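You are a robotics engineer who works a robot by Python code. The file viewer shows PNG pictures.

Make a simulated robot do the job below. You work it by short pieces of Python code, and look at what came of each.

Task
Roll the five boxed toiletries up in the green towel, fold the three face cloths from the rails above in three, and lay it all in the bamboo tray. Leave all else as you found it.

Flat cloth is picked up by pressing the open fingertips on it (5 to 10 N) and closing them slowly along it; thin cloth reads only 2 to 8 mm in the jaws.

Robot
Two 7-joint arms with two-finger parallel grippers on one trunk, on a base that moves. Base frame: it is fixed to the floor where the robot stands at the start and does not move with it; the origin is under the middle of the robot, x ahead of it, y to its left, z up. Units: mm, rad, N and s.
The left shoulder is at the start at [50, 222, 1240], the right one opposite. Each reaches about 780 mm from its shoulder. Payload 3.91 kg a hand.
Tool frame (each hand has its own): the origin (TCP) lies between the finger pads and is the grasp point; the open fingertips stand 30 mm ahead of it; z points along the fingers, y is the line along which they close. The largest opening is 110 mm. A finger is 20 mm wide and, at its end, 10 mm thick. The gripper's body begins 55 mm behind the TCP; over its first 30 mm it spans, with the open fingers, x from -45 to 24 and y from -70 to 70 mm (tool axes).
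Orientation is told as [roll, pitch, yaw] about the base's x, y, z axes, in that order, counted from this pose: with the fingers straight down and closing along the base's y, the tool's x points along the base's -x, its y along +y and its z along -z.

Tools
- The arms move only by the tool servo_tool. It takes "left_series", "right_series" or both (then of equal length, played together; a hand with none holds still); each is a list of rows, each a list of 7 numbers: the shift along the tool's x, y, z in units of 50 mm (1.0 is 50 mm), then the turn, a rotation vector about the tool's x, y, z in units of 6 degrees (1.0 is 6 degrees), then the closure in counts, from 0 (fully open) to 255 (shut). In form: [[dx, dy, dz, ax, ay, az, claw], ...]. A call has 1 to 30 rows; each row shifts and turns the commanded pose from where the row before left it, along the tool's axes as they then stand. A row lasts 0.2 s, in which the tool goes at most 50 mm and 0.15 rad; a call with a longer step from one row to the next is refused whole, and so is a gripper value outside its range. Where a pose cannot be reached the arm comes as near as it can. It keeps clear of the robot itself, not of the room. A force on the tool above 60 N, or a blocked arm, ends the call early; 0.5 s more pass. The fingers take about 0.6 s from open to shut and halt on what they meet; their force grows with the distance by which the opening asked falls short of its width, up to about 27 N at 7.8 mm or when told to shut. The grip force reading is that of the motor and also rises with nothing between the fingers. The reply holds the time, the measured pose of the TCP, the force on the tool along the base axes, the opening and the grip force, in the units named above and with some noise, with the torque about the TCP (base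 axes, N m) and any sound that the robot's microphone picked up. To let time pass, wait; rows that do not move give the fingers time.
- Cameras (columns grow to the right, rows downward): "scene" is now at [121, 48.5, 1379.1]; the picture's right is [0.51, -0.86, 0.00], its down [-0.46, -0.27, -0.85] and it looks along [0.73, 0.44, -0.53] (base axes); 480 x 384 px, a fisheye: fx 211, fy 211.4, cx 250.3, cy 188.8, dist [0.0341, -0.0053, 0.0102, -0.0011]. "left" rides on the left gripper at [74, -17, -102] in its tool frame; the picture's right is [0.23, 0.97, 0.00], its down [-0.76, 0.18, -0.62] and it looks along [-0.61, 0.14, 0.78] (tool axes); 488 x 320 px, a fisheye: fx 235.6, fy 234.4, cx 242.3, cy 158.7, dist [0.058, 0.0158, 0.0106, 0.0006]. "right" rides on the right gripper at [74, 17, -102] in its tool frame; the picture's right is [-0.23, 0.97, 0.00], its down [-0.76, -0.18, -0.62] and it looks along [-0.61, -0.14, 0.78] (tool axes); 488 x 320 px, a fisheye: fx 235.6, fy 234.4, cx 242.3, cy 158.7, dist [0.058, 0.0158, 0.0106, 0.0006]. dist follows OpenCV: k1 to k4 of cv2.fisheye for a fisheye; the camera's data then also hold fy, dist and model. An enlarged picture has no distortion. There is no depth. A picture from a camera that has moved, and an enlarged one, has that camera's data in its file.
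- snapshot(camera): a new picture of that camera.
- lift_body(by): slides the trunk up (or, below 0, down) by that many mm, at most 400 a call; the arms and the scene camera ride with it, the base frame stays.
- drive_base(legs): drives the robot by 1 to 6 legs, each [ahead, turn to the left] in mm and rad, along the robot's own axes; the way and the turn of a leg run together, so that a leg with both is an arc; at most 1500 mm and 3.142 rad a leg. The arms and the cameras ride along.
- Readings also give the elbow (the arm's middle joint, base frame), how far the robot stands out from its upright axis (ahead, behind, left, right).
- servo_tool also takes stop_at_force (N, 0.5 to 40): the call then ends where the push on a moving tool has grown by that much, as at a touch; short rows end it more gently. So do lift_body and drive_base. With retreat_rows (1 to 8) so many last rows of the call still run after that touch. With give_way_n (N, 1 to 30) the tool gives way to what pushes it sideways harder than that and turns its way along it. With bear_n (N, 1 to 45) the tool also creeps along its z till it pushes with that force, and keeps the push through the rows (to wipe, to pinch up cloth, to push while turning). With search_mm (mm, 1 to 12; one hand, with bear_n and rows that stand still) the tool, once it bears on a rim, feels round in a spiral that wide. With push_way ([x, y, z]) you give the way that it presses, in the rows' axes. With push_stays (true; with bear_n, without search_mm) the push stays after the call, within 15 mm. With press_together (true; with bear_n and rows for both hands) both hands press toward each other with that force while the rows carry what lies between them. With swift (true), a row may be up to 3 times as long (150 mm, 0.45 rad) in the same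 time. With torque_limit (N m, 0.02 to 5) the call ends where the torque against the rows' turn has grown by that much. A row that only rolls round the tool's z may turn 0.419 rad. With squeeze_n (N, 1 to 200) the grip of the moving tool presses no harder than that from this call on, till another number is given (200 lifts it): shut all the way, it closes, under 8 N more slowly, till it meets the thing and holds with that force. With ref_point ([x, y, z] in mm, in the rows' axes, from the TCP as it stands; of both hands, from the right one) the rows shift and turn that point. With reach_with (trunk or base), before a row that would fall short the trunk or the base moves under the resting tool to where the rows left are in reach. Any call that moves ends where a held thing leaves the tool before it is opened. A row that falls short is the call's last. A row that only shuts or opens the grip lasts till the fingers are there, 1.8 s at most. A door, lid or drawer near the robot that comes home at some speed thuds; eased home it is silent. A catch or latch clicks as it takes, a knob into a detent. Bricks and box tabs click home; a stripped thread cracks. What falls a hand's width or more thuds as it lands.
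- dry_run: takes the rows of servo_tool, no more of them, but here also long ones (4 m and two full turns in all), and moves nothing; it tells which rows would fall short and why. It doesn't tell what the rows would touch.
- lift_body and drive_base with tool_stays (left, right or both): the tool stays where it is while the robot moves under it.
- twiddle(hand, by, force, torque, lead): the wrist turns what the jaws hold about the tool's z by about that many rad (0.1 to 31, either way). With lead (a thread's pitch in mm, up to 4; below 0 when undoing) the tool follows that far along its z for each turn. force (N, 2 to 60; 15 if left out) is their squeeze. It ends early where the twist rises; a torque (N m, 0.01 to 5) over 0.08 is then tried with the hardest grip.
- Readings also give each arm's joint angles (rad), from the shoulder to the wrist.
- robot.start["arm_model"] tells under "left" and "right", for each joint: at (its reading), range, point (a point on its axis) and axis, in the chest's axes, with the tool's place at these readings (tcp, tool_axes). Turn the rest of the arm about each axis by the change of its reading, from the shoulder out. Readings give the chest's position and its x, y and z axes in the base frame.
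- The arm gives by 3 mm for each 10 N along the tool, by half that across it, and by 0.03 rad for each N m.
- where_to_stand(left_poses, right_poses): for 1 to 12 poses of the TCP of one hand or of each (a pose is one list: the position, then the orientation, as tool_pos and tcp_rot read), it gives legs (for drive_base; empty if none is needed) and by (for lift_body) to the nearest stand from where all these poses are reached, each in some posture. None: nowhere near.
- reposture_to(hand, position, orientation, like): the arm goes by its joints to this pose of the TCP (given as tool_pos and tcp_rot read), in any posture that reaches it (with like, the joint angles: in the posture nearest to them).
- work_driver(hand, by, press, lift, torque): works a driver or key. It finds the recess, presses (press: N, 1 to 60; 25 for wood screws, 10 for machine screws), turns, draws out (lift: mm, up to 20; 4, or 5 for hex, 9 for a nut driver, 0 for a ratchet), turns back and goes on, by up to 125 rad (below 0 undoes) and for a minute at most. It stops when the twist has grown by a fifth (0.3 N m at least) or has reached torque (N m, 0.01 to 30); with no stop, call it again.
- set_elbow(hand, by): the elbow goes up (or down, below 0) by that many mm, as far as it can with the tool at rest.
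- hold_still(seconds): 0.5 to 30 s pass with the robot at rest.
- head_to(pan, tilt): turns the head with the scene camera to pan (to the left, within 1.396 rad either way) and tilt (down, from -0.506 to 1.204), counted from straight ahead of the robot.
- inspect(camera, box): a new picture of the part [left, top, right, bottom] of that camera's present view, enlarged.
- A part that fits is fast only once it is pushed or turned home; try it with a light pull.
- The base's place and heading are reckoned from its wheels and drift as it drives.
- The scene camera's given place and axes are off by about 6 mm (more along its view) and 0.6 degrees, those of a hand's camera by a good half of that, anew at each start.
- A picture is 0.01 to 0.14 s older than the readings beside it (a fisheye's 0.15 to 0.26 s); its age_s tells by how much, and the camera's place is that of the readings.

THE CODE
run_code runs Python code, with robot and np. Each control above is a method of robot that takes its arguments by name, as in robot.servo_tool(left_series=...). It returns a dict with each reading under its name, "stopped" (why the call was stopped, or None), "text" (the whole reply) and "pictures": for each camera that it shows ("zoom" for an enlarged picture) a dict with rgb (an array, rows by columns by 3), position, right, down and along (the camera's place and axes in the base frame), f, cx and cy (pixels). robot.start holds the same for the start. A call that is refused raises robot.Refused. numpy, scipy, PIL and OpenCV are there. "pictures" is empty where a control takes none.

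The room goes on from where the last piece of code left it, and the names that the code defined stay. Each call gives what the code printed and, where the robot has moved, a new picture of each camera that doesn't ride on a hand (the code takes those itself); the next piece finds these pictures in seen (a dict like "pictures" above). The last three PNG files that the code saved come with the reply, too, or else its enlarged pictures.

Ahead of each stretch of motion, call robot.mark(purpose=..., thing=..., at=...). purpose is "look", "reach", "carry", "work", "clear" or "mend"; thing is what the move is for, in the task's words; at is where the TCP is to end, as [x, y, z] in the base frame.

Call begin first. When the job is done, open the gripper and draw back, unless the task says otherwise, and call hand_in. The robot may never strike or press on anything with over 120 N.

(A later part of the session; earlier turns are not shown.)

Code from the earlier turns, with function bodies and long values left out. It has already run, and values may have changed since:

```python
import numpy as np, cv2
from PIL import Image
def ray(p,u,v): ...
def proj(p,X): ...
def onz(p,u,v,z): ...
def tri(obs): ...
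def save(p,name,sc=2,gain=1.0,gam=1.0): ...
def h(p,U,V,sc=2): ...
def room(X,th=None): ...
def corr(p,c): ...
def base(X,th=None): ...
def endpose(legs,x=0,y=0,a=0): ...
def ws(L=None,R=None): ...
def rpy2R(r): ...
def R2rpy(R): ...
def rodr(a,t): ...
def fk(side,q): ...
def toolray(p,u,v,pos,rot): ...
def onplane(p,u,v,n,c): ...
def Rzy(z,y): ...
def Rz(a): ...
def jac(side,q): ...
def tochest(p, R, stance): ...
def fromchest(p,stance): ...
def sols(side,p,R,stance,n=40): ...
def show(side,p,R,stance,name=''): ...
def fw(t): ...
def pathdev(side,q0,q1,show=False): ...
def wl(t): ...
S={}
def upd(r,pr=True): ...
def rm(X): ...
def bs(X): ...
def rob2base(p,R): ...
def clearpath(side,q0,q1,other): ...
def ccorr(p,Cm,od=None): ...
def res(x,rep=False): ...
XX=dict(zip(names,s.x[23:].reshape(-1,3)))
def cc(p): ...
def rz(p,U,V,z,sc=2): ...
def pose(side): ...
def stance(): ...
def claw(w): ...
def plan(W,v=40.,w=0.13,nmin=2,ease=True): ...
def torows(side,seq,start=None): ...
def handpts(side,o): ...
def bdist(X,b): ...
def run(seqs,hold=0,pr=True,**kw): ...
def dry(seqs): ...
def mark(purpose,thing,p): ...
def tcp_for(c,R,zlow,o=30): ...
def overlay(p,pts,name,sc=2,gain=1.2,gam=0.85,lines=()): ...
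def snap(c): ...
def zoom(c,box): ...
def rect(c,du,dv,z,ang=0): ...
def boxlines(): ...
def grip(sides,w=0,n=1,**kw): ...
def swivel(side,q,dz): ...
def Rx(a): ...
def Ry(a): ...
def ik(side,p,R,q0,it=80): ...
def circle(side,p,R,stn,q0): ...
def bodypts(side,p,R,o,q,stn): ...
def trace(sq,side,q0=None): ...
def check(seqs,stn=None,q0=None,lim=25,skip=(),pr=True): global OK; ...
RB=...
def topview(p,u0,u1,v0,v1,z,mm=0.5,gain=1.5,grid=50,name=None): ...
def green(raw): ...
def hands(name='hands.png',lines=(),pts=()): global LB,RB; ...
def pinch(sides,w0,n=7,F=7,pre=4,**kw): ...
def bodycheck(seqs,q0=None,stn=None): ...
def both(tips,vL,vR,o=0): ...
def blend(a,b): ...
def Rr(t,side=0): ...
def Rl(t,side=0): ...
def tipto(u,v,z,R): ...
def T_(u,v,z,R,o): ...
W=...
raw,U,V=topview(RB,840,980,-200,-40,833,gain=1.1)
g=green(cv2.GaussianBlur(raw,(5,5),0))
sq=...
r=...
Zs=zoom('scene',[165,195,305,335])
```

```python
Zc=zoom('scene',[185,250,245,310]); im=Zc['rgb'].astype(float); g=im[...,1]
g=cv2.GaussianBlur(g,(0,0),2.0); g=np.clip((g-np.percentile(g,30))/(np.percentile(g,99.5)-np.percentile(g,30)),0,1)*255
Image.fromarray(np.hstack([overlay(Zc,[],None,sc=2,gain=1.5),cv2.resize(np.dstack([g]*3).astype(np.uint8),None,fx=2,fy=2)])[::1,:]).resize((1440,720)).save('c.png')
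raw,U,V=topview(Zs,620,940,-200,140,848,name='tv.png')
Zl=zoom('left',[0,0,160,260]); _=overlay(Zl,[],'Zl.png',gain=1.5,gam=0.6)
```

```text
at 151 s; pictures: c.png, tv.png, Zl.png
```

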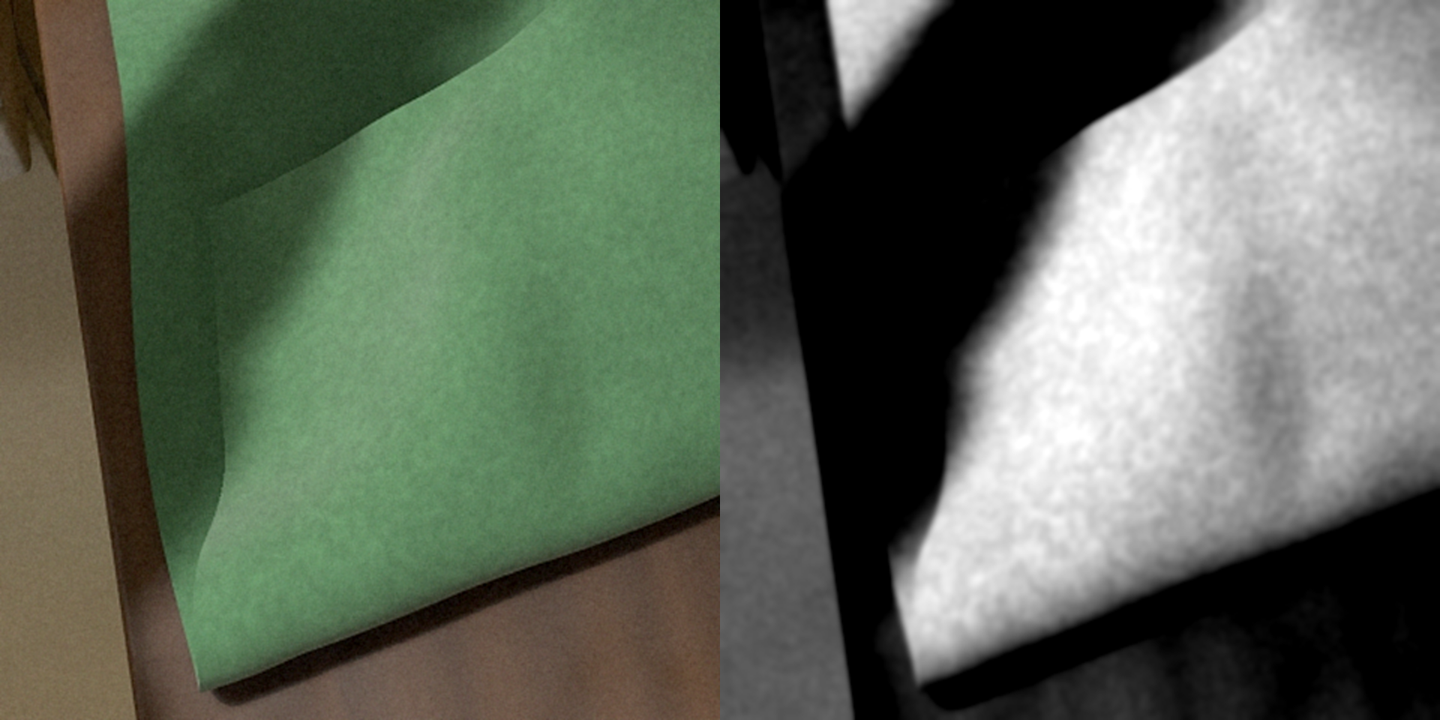

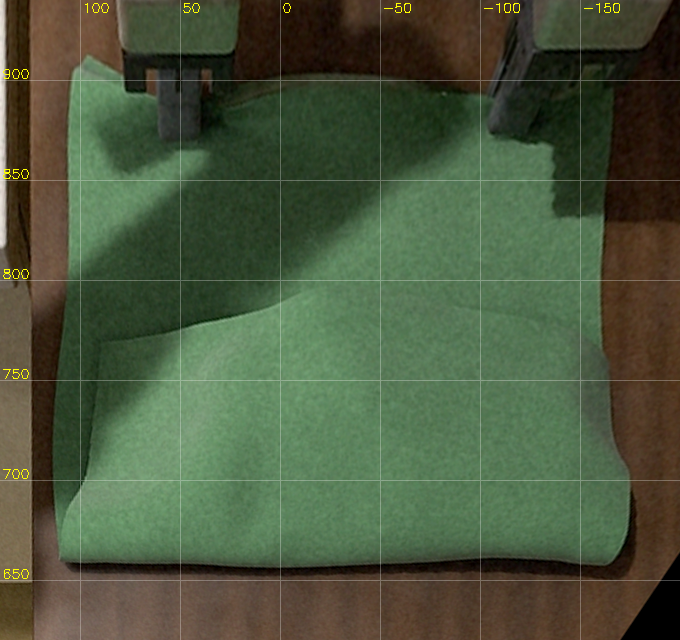

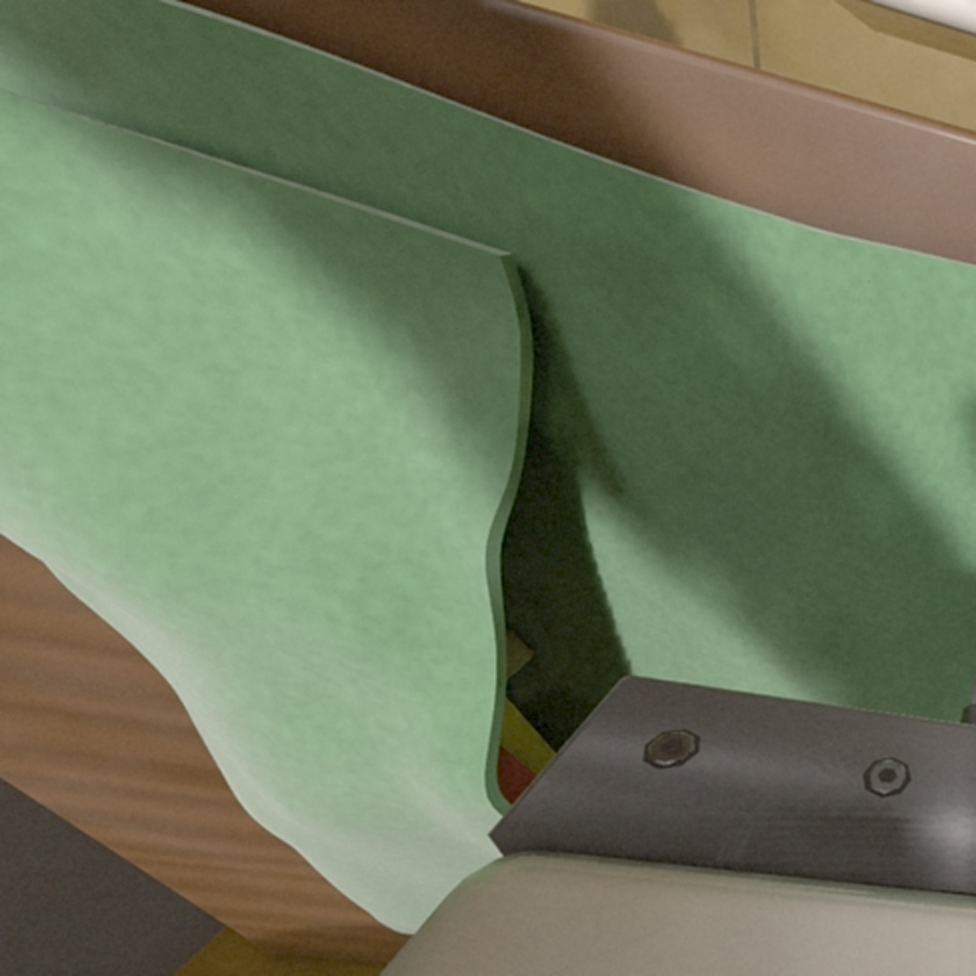

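```python
for z in(833,840,848): print('soap corner',z,rz(Zl,534,657,z),rz(Zl,510,630,z),rz(Zl,508,680,z))
print('comb bottom',rz(Zl,507,700,833),rz(Zl,556,751,833))
Zr=zoom('right',[390,0,488,210]); _=overlay(Zr,[],'Zr.png',gain=2.5,gam=0.55)
```

```text
soap corner 833 [741.6 -27.4 833. ] [738.3 -17.  833. ] [730.  -40.2 833. ]
soap corner 840 [748.8 -19.3 840. ] [745.6  -9.5 840. ] [737.8 -31.4 840. ]
soap corner 848 [757. -10. 848.] [754.1  -0.8 848. ] [746.8 -21.3 848. ]
comb bottom [726.3 -50.5 833. ] [733.7 -75.9 833. ]
at 151 s; pictures: Zr.png
```

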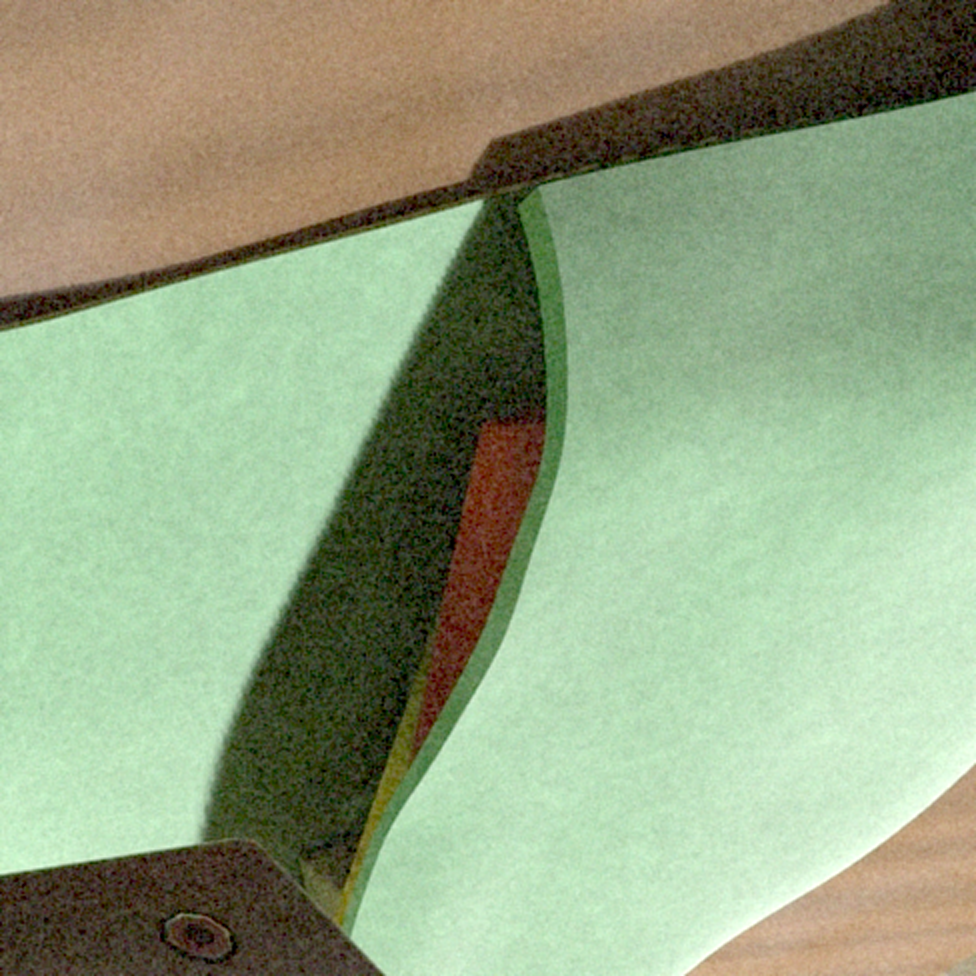

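```python
print('paste far-bottom-right',rz(Zr,483,422,845),'along',rz(Zr,412,745,845))
print('comb far-bottom',rz(Zr,420,670,833),rz(Zr,338,905,833))
print('soap',rz(Zr,300,862,833),rz(Zr,300,862,848))
X,e=tri([h(cc(Zr),300,862),h(cc(Zl),534,657)]); print(rm(X),e)
print('flap corner R',rz(Zr,530,192,845),'flap corner L',rz(Zl,508,255,840))
```

```text
paste far-bottom-right [ 756.1 -140.6  845. ] along [739.3 -71.7 845. ]
comb far-bottom [732.5 -81.8 833. ] [720.9   1.  833. ]
soap [737.5 -21.2 833. ] [753.6 -41.3 848. ]
[742.1 -25.8 835.4] [1.4, 1.4]
flap corner R [ 763.9 -170.9  845. ] flap corner L [778.2  89.6 840. ]
at 151 s; pictures: none, as the robot has not moved
```

```python
mark('work','green towel',[640,-122,890])
r=upd(robot.set_elbow(hand='right',by=-14),False); print(rm(S['right_elbow']),S['right_joint angles'])
sq=plan(both([(890,848,7),(876,886,20),(856,916,30)],49,-121),v=[22,34,34]); check(sq)
if OK:
    r=run(sq,pr=False); print(S['time'],r['stopped'],S['left_opening'],S['right_opening'],S['left_gripper_force'],S['right_gripper_force'])
    if not r['stopped'] and min(S['left_opening'],S['right_opening'])>1.5:
        r=upd(robot.drive_base(legs=[[-135,-0.03]]))
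        hands(); Zs=zoom('scene',[165,165,305,305]); _=overlay(Zs,[],'Zs.png',gain=1.5)
```

```text
[ 609.3 -149.1 1031. ] [0.731, -0.047, -0.248, 0.995, 0.133, -1.717, -1.461]
left rows 6 ikerr 0.0001 margin 0.33 J 6 q [0.87, 0.25, -1.21, 1.73, 0.4, -1.68, -0.25] elbow [ 684.  326. 1056.]
     {('tip', 'table'): (7.7, 0)}
right rows 6 ikerr 0.0001 margin 0.28 J 6 q [0.31, 0.06, -0.27, 1.89, 0.06, -1.65, -1.4] elbow [ 501. -169.  962.]
     {('tip', 'table'): (8.6, 0), ('elbow', 'cream'): (24.7, 1), ('cam', 'cream'): (19.0, 4)}
153.3 None 3.5 3.2 27.2 27.0
t=154.9 stopped=None base=[129.5, 226.4, 0.489] chest z=1240.4
left: p=[707.4  53.4 939.6] z=[0.5, -0.02, -0.87] y=[0.87, -0.02, 0.5] F=[-0.7 -0.7 -1.4] open=3.5 gf=27.0 elbow=[ 558.  336. 1054.]
     q=[0.85, 0.26, -1.2, 1.74, 0.39, -1.67, -0.26]
right: p=[ 700.9 -118.   939.2] z=[0.49, -0.02, -0.87] y=[-0.87, 0.03, -0.49] F=[-0.8  0.6 -0.7] open=3.2 gf=27.2 elbow=[ 359. -153.  962.]
     q=[0.3, 0.06, -0.26, 1.88, 0.06, -1.65, -1.41]
  | stops so far: 1
at 155 s; pictures: scene, hands.png, Zs.png
```

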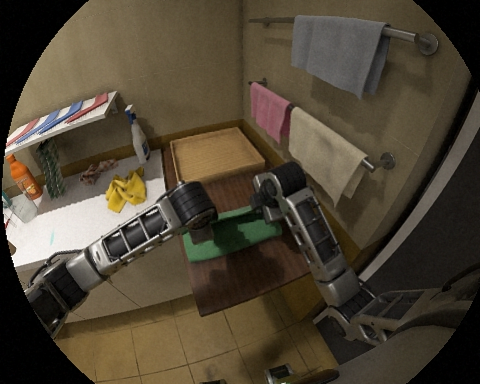

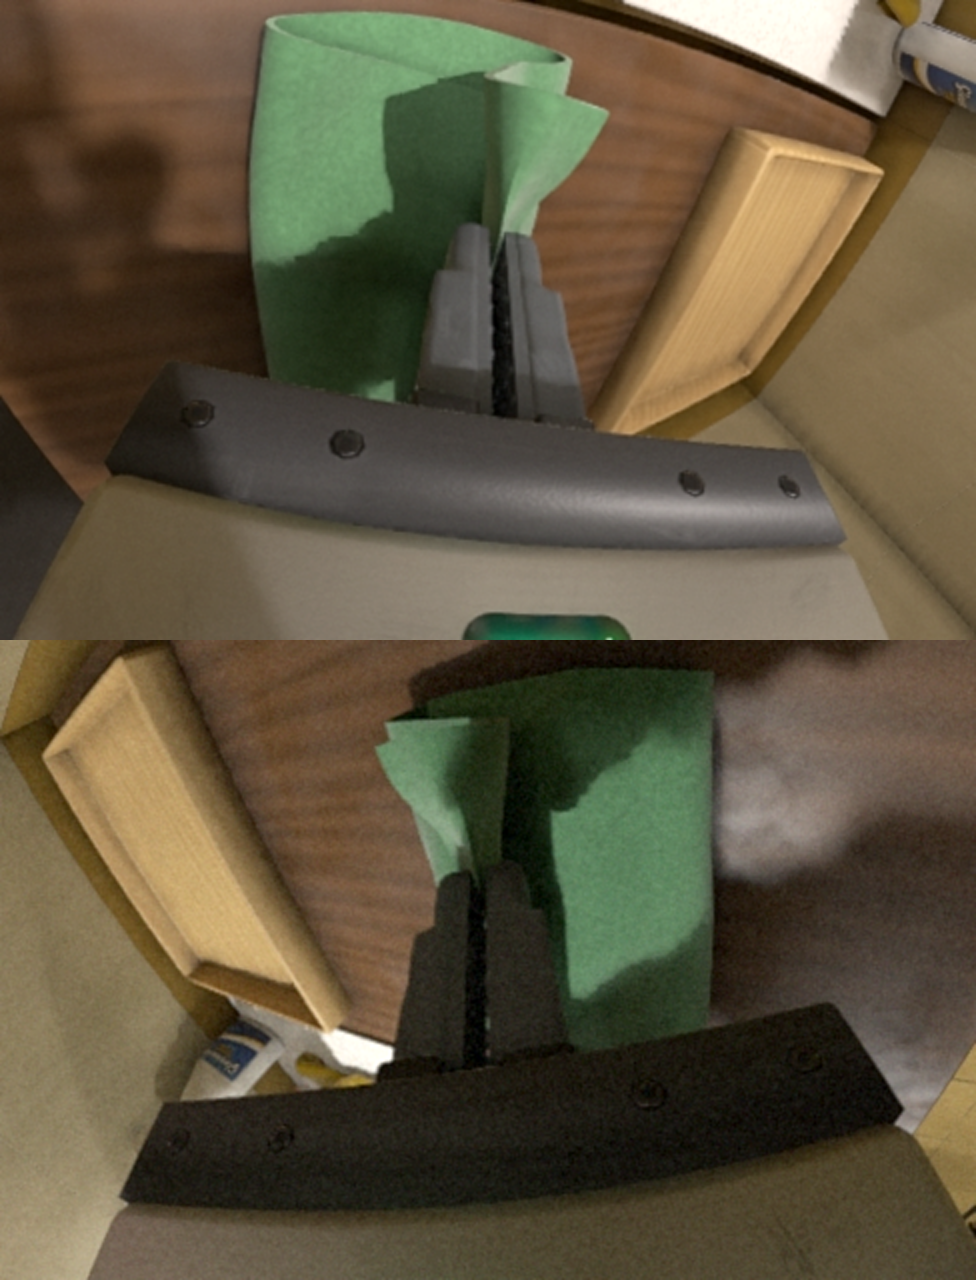

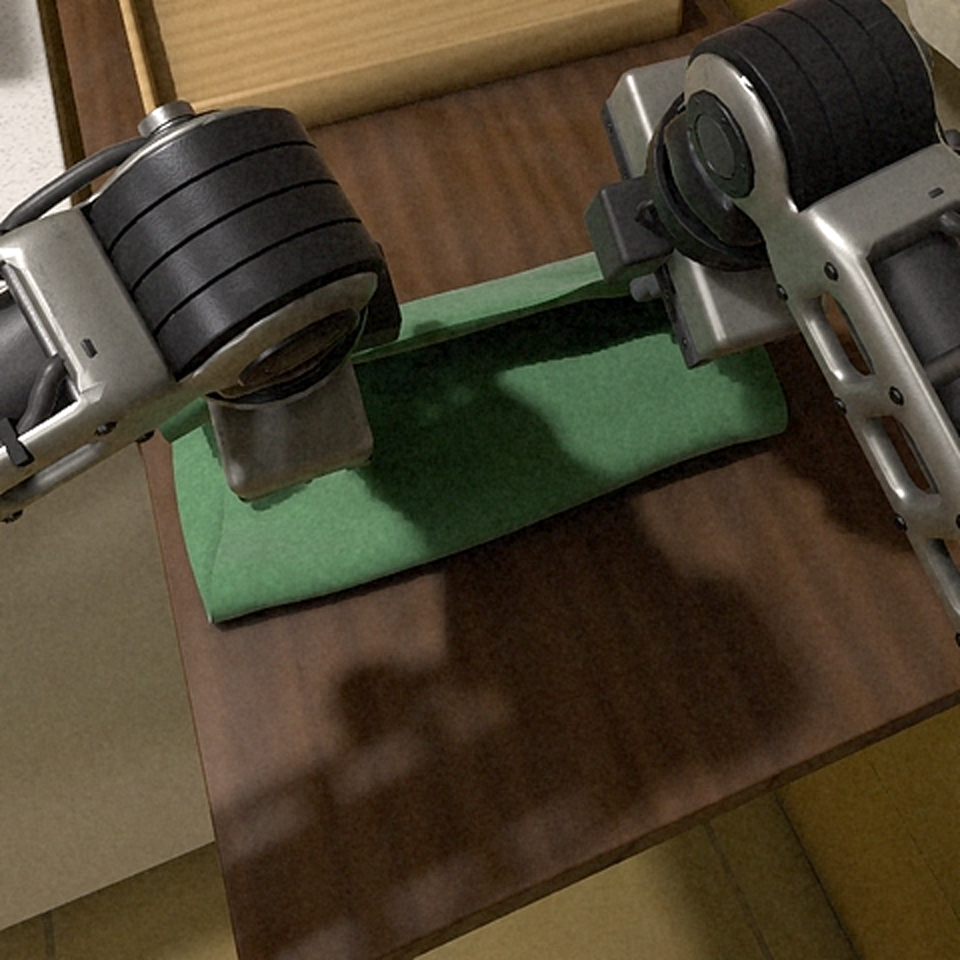

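```python
sq=plan(both([(688,895,33),(652,872,36)],49,-121),v=[22,16]); check(sq); bodycheck(sq)
if OK: r=run(sq)
hands(); Zs=zoom('scene',[165,175,305,315]); _=overlay(Zs,[],'Zs.png',gain=1.5)
```

```text
left rows 7 ikerr 0.0 margin 0.28 J 6 q [0.71, 0.24, -1.39, 1.86, 0.12, -1.73, -0.04] elbow [ 526.  336. 1021.]
     {}
right rows 7 ikerr 0.0 margin 0.38 J 6 q [-0.04, 0.15, -0.25, 2.1, 0.05, -1.39, -1.41] elbow [ 257. -164.  945.]
     {('cam', 'cream'): (22.5, 1)}
  torso left {}
  torso right {}
t=157.5 stopped=None base=[129.0, 226.2, 0.489] chest z=1240.4
left: p=[635.3  48.7 896.8] z=[0.59, -0.0, -0.81] y=[0.81, 0.0, 0.59] F=[ 1.2  0.7 -1.3] open=3.2 gf=27.3 elbow=[ 525.  336. 1020.]
     q=[0.71, 0.24, -1.38, 1.86, 0.12, -1.73, -0.05]
right: p=[ 635.5 -120.5  895.8] z=[0.58, 0.0, -0.81] y=[-0.81, 0.0, -0.58] F=[-0.2  2.2 -1. ] open=3.2 gf=27.4 elbow=[ 260. -167.  945.]
     q=[-0.03, 0.16, -0.26, 2.09, 0.06, -1.4, -1.4]
  | left joints allow a turn about the tool's z of: [4.014, -2.094] | right joints allow a turn about the tool's z of: [0.349, -3.491] | stops so far: 1
   err {'left': [0.9, -0.3, 0.5], 'right': [1.1, 0.5, -0.5]}
at 158 s; pictures: scene, hands.png, Zs.png
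```

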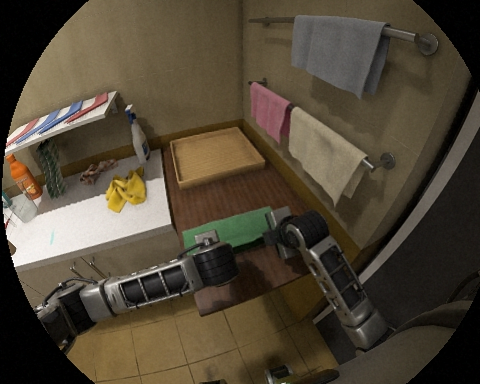

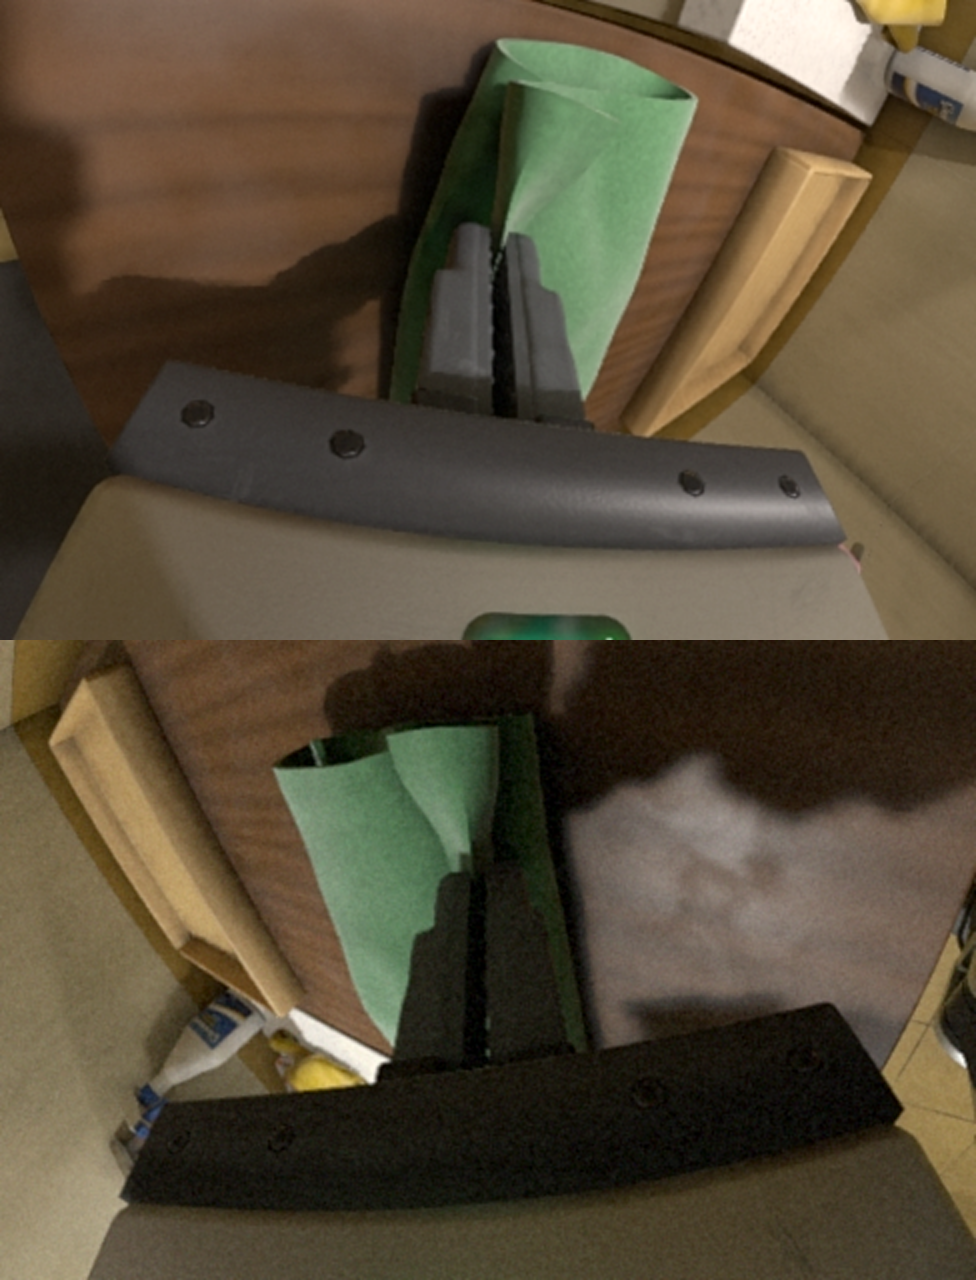

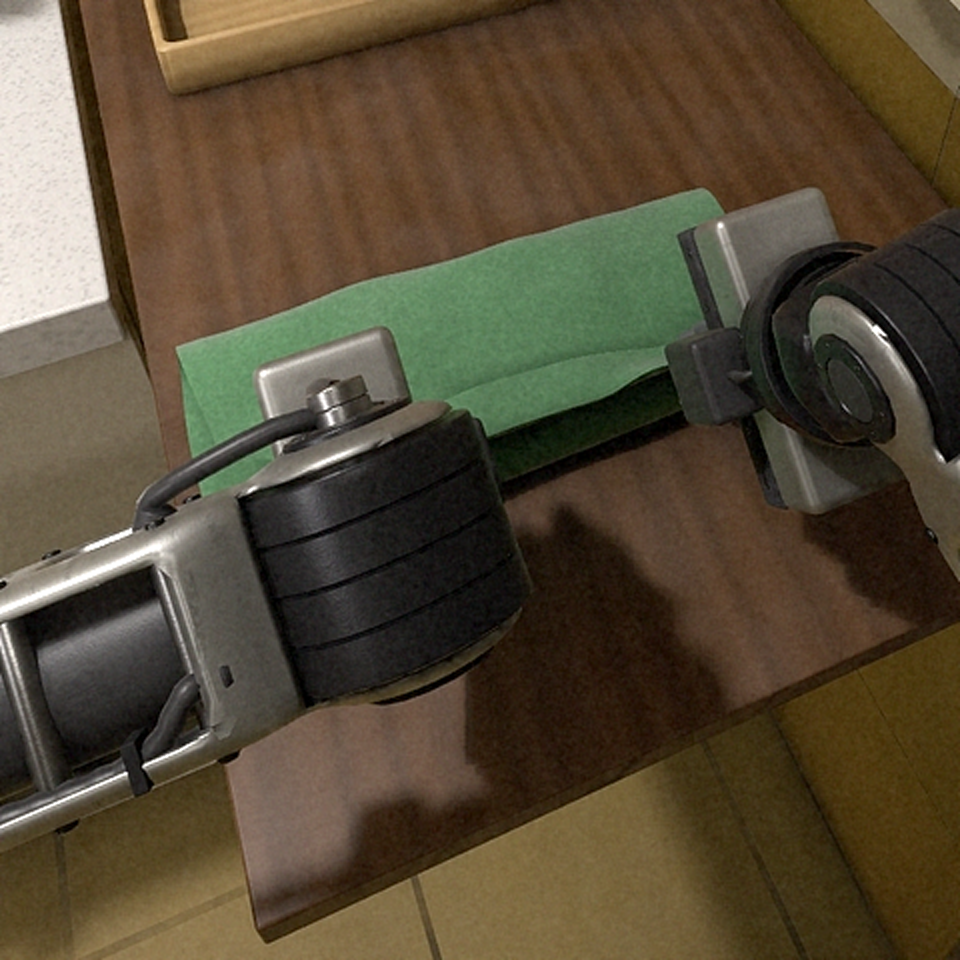

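```python
Zl=zoom('left',[225,0,365,140]); Zr=zoom('right',[125,15,285,175])
Image.fromarray(np.hstack([overlay(Zl,[],None,sc=1.5,gain=1.3),overlay(Zr,[],None,sc=1.5,gain=2,gam=.7)])).save('ends.png')
print('far fold',[rz(Zs,*x,852).round(0).tolist() for x in((177,347),(350,288),(520,238),(706,188))])
print('near fold',rz(Zs,505,495,838),rz(Zs,690,410,838),rz(LB,498,42,838),rz(RB,532,716-640,838))
```

```text
far fold [[767.0, 109.0, 852.0], [770.0, 22.0, 852.0], [768.0, -69.0, 852.0], [762.0, -177.0, 852.0]]
near fold [639.3 -13.9 838. ] [ 646.8 -111.3  838. ] [664.3 108.7 838. ] [ 643.8 -167.5  838. ]
at 158 s; pictures: ends.png
```

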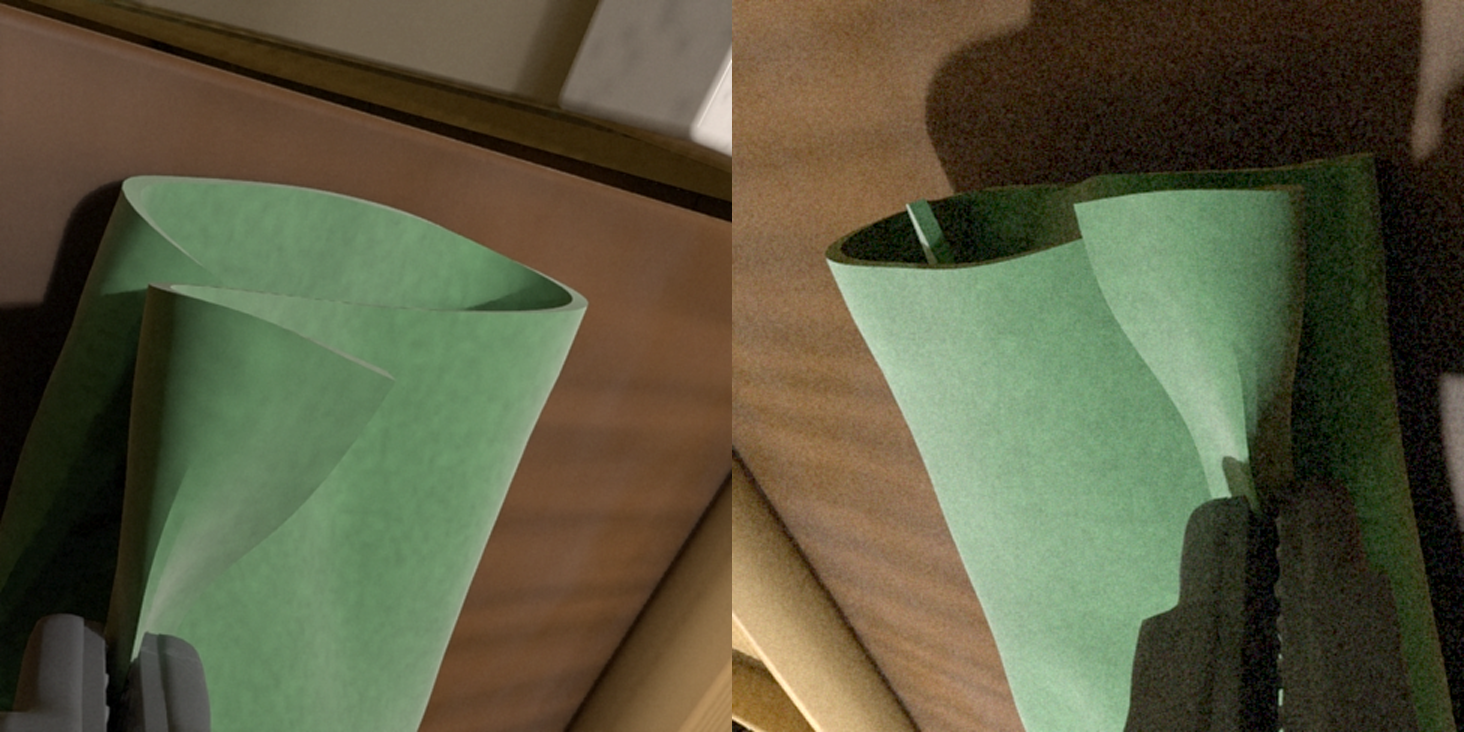

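```python
sq=plan(both([(630,872,37),(606,868,38)],49,-121),v=[14,14]); check(sq); bodycheck(sq)
if OK: r=run(sq)
hands(); Zs=zoom('scene',[165,185,305,325]); _=overlay(Zs,[],'Zs.png',gain=1.5)
```

```text
left rows 5 ikerr 0.0 margin 0.19 J 6 q [0.65, 0.22, -1.48, 1.94, 0.0, -1.82, 0.03] elbow [ 509.  333. 1006.]
     {}
right rows 5 ikerr 0.0 margin 0.28 J 4 q [-0.23, 0.21, -0.25, 2.24, 0.02, -1.3, -1.38] elbow [ 201. -172.  951.]
     {}
  torso left {}
  torso right {}
t=159.0 stopped=None base=[129.0, 226.2, 0.489] chest z=1240.5
left: p=[587.5  49.2 891.2] z=[0.62, -0.0, -0.79] y=[0.79, -0.0, 0.62] F=[ 3.1  0.1 -1.3] open=3.2 gf=26.8 elbow=[ 509.  334. 1006.]
     q=[0.64, 0.22, -1.48, 1.95, -0.0, -1.82, 0.03]
right: p=[ 587.2 -121.   891.9] z=[0.62, -0.0, -0.79] y=[-0.79, -0.0, -0.62] F=[ 2.3  0.7 -1.9] open=3.2 gf=27.0 elbow=[ 201. -170.  951.]
     q=[-0.23, 0.2, -0.26, 2.24, 0.02, -1.31, -1.39]
  | left joints allow a turn about the tool's z of: [4.189, -1.745] | right joints allow a turn about the tool's z of: [0.524, -3.491] | stops so far: 1
   err {'left': [-0.0, 0.2, -0.4], 'right': [-0.3, 0.0, 0.3]}
at 159 s; pictures: scene, hands.png, Zs.png
```

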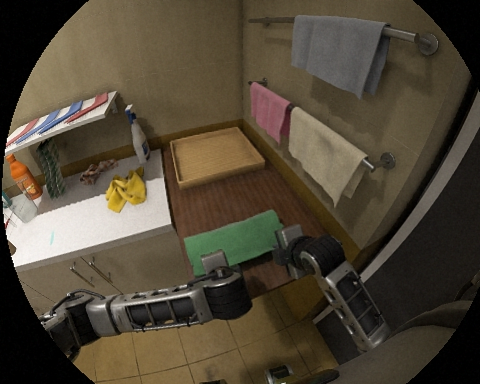

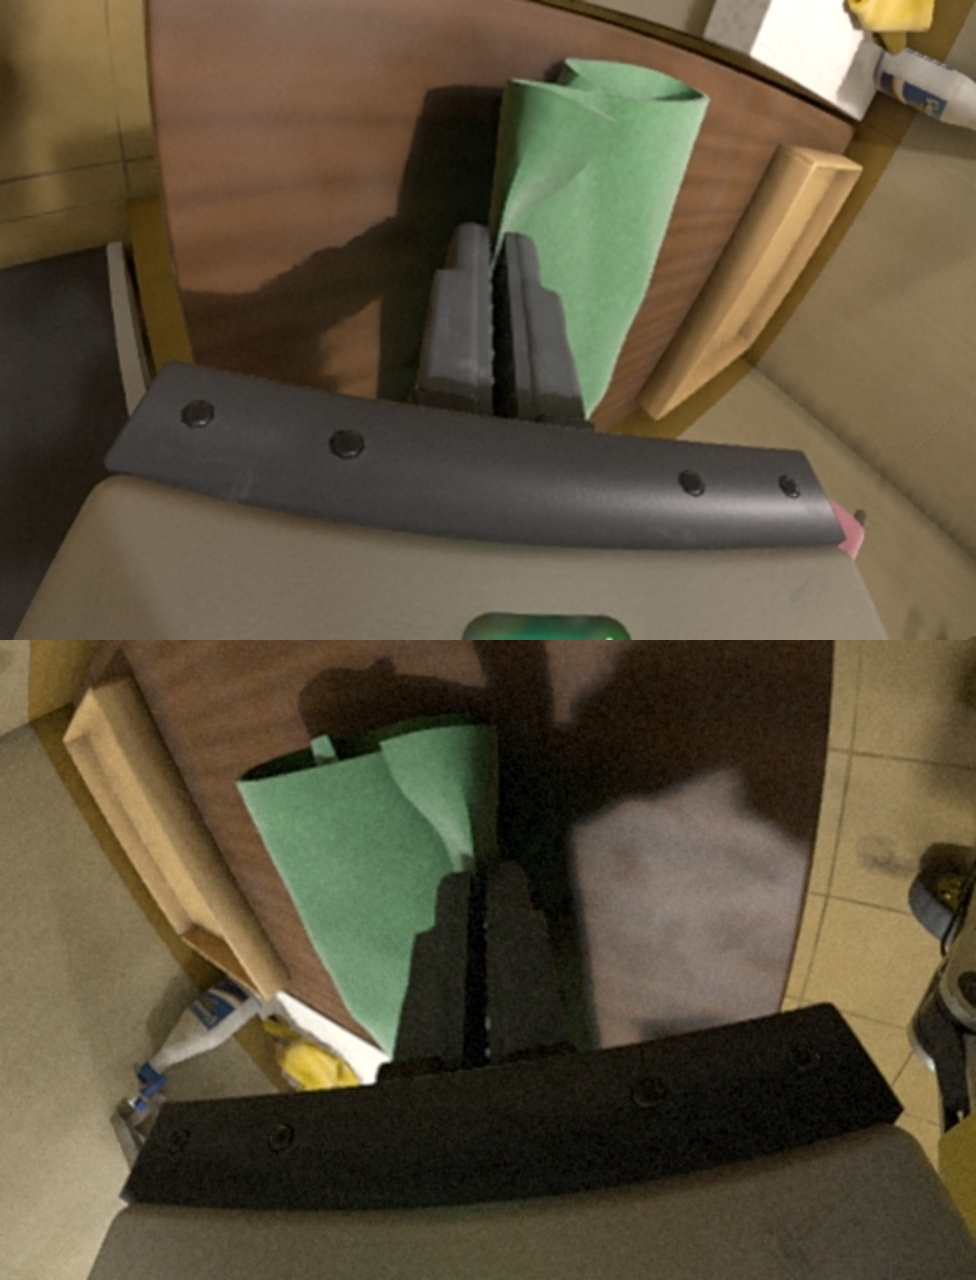

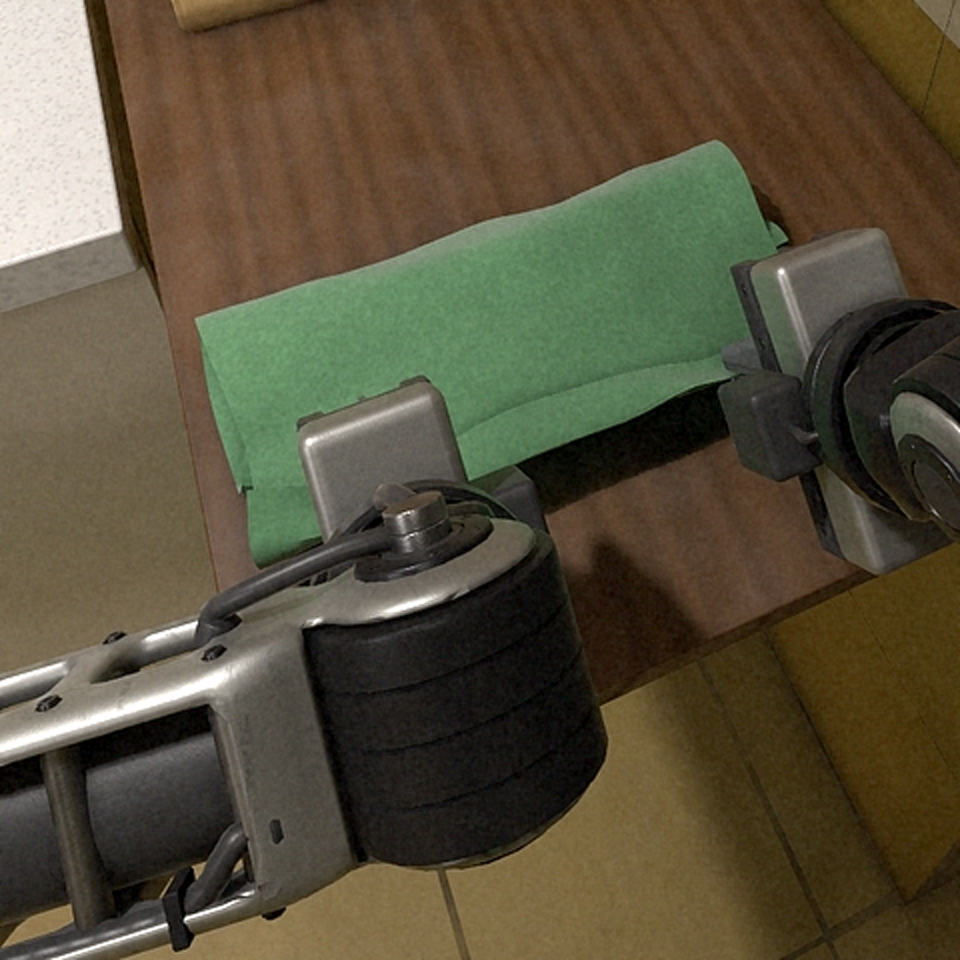

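```python
Zl=zoom('left',[235,10,365,140]); Zr=zoom('right',[110,15,270,175])
Image.fromarray(np.hstack([overlay(Zl,[],None,sc=1.5,gain=1.3),overlay(Zr,[],None,sc=1.5,gain=2.5,gam=.6)])).save('ends.png')
for z in(845,860,875): print('far fold',z,[rz(Zs,*x,z).round(0).tolist() for x in((196,320),(350,270),(480,222),(600,186),(718,140))])
print('near fold L',rz(LB,568,61,838),rz(Zs,240,491,838))
print('far fold L',rm(tri([h(cc(LB),708,97),h(cc(Zs),196,320)])[0]))
print('inner corner R',rm(tri([h(cc(RB),320,738-640),h(cc(Zs),787,238)])[0]))
print('far fold R',rm(tri([h(cc(RB),240,780-640),h(cc(Zs),725,145)])[0]))
print('shadow/near edge',rz(Zs,545,505,830),rz(Zs,730,437,830))
```

```text
far fold 845 [[746.0, 111.0, 845.0], [745.0, 33.0, 845.0], [749.0, -39.0, 845.0], [747.0, -107.0, 845.0], [752.0, -183.0, 845.0]]
far fold 860 [[734.0, 109.0, 860.0], [734.0, 34.0, 860.0], [738.0, -36.0, 860.0], [736.0, -102.0, 860.0], [741.0, -175.0, 860.0]]
far fold 875 [[723.0, 108.0, 875.0], [723.0, 35.0, 875.0], [726.0, -33.0, 875.0], [725.0, -97.0, 875.0], [729.0, -168.0, 875.0]]
near fold L [650.1 107.2 838. ] [653.3 107.8 838. ]
far fold L [738.7 108.8 853.9]
inner corner R [ 665.2 -175.9  865.7]
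far fold R [ 722.  -168.5  878.8]
shadow/near edge [598.3 -17.  830. ] [ 595.2 -109.4  830. ]
at 159 s; pictures: ends.png
```

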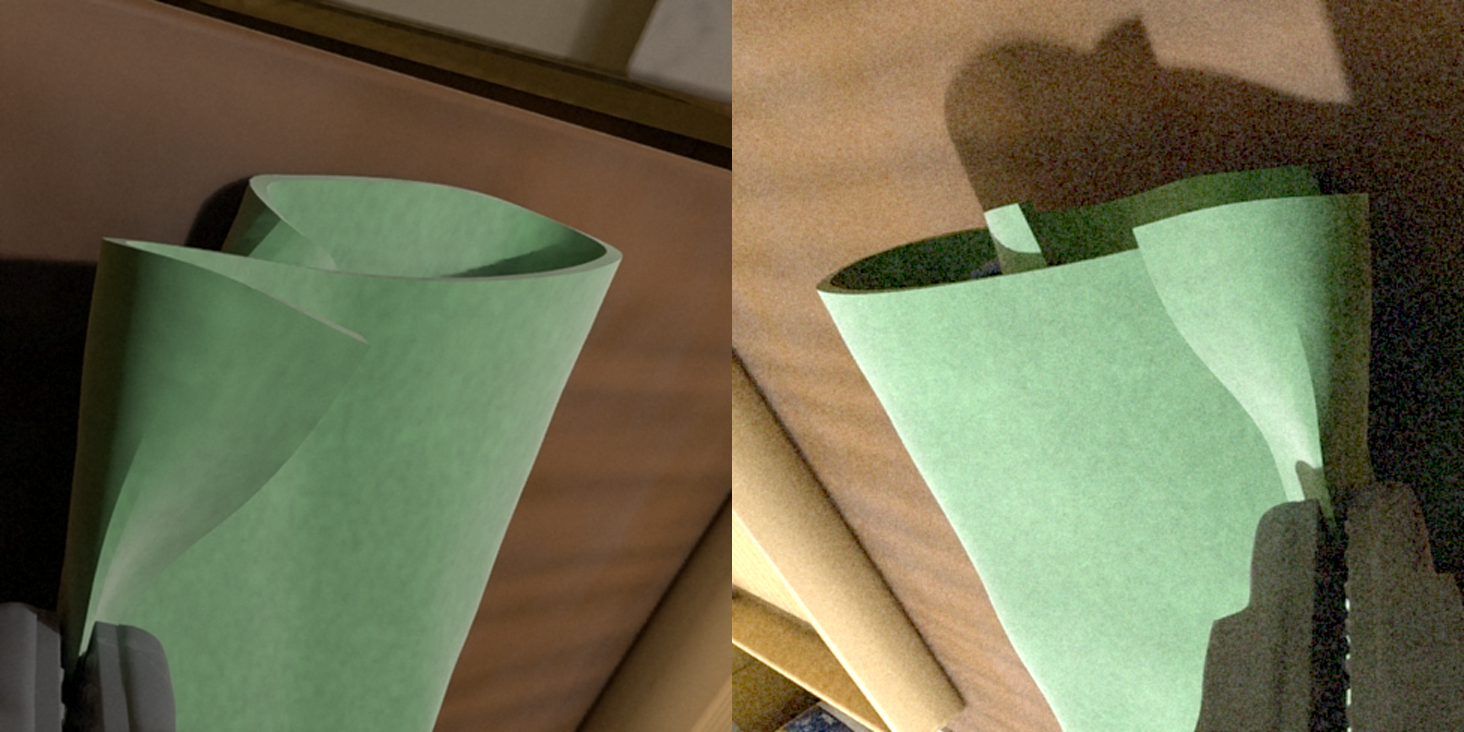

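```python
for z in(835,845): print('near fold R',z,rz(Zr,1318-732,172,z,sc=1.5),rz(Zr,1200-732,178,z,sc=1.5),' mid',rz(RB,590,1030-640,z))
Zr2=zoom('right',[112,35,192,85]); Zl2=zoom('left',[275,20,360,65])
Image.fromarray(np.hstack([overlay(Zl2,[],None,sc=1.5,gain=1.5,gam=.6),overlay(Zr2,[],None,sc=1.5,gain=3,gam=.5)])).save('ends.png')
Zc=zoom('scene',[225,225,295,285]); _=overlay(Zc,[],'Zc.png',gain=3,gam=.55)
```

```text
near fold R 835 [ 621.3 -170.1  835. ] [ 649.8 -171.4  835. ]  mid [593.6 -27.7 835. ]
near fold R 845 [ 612.5 -172.1  845. ] [ 638.7 -173.3  845. ]  mid [587.  -41.2 845. ]
at 159 s; pictures: ends.png, Zc.png
```

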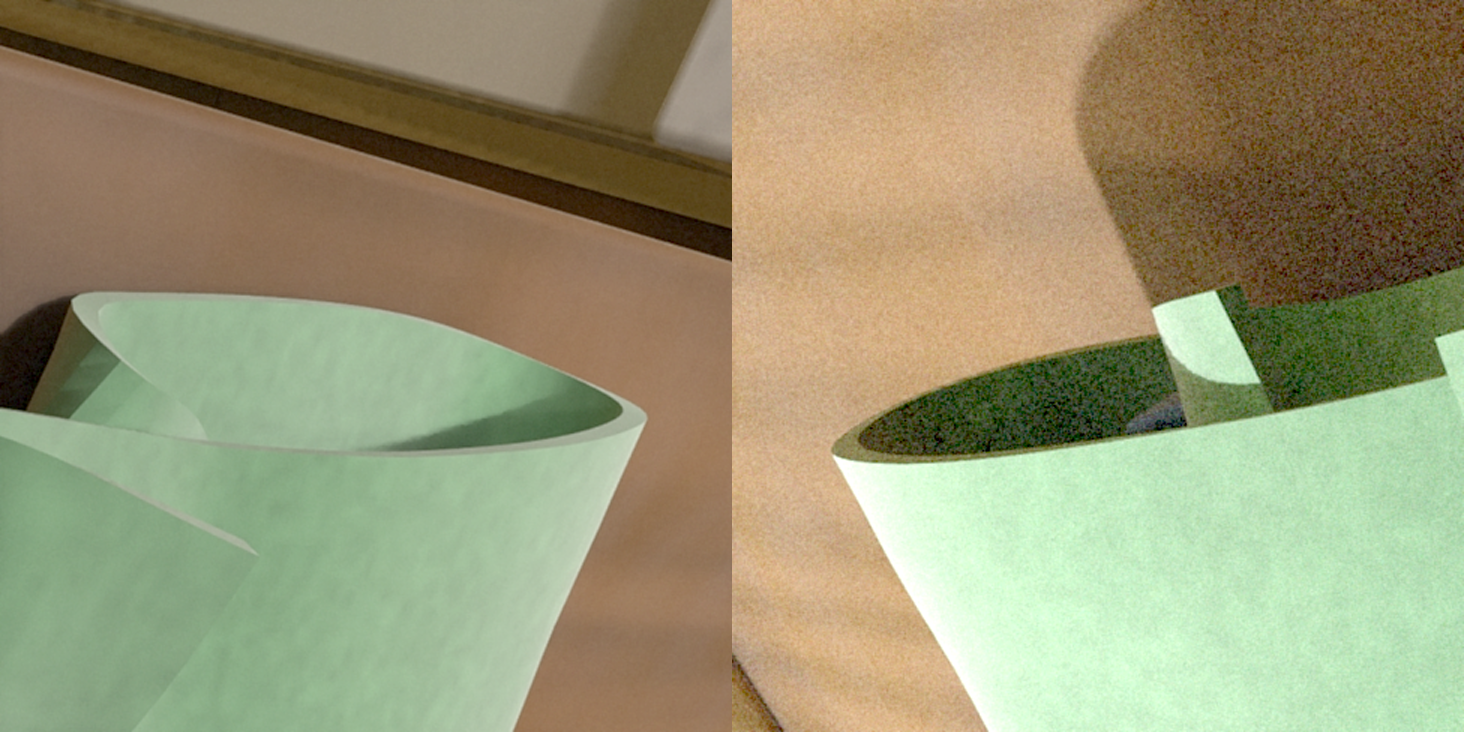

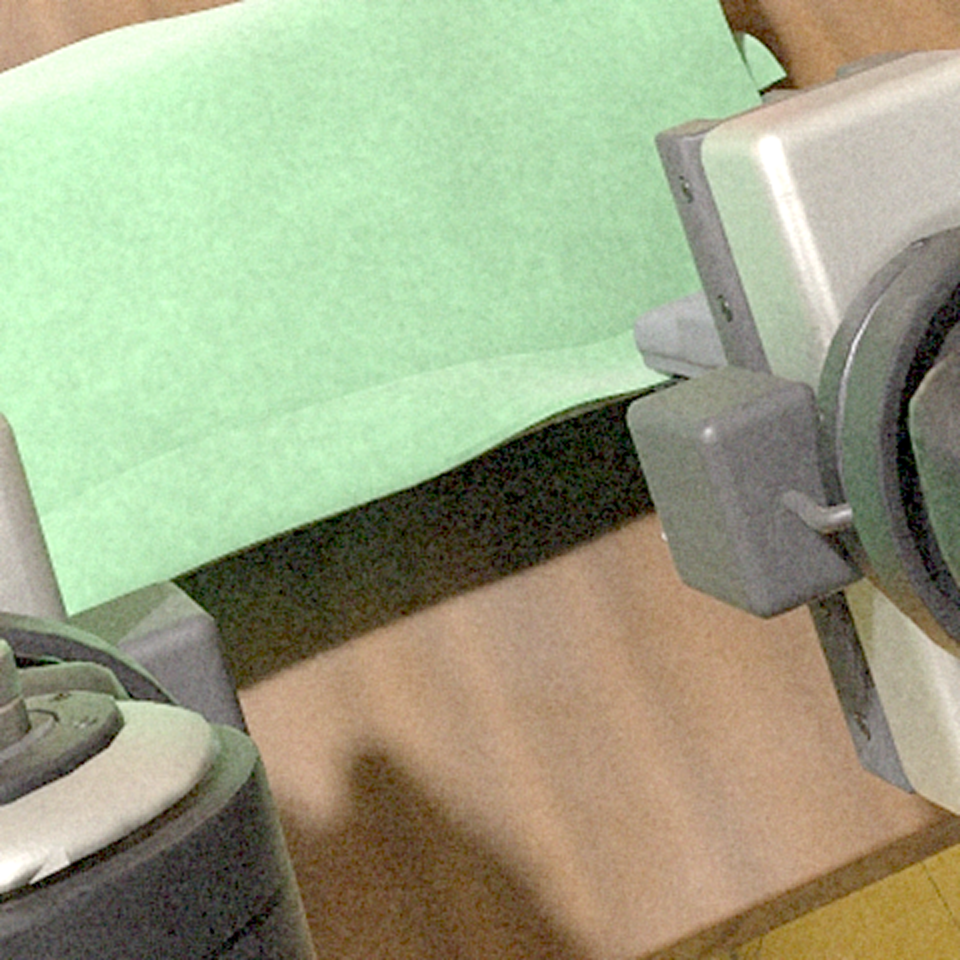

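```python
sq=plan(both([(625,910,40),(690,950,42),(780,945,40),(850,895,37),(889,841,35)],49,-121),v=[30,42,44,42,30]); check(sq); bodycheck(sq); dry(sq)
mark('mend','green towel',tipto(889,-121,841,Rr(35)))
if OK:
    r=run(sq)
    hands(); Zs=zoom('scene',[165,165,315,315]); _=overlay(Zs,[],'Zs.png',gain=1.5)
```

```text
left rows 12 ikerr 0.0001 margin 0.11 J 6 q [0.99, -0.01, -1.18, 0.77, 0.36, -1.05, -0.5] elbow [ 571.  256. 1082.]
     {('tip', 'table'): (5.3, 11), ('fing', 'table'): (23.4, 11)}
right rows 12 ikerr 0.0001 margin 0.23 J 4 q [0.76, -0.04, -0.26, 0.84, 0.1, -0.97, -1.48] elbow [ 475. -139. 1038.]
     {('cam', 'cream'): (19.0, 3), ('tip', 'table'): (5.3, 11), ('fing', 'table'): (23.4, 11)}
  torso left {}
  torso right {}
dry: every row is in reach
t=162.1 stopped=None base=[129.0, 226.2, 0.489] chest z=1240.4
left: p=[872.1  48.8 866.8] z=[0.58, 0.0, -0.82] y=[0.82, 0.0, 0.58] F=[ 0.4 -0.  -0.2] open=3.2 gf=27.6 elbow=[ 571.  255. 1082.]
     q=[0.98, -0.01, -1.17, 0.78, 0.35, -1.05, -0.5]
right: p=[ 871.3 -120.9  867.2] z=[0.58, -0.0, -0.81] y=[-0.81, -0.0, -0.58] F=[ 0.5  0.8 -1.2] open=3.0 gf=26.9 elbow=[ 474. -140. 1037.]
     q=[0.75, -0.04, -0.28, 0.85, 0.1, -0.97, -1.48]
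  | left joints allow a turn about the tool's z of: [2.793, -4.014] | right joints allow a turn about the tool's z of: [2.443, -1.92] | stops so far: 1
   err {'left': [0.3, -0.2, 1.2], 'right': [-0.5, 0.1, 1.6]}
at 163 s; pictures: scene, hands.png, Zs.png
```

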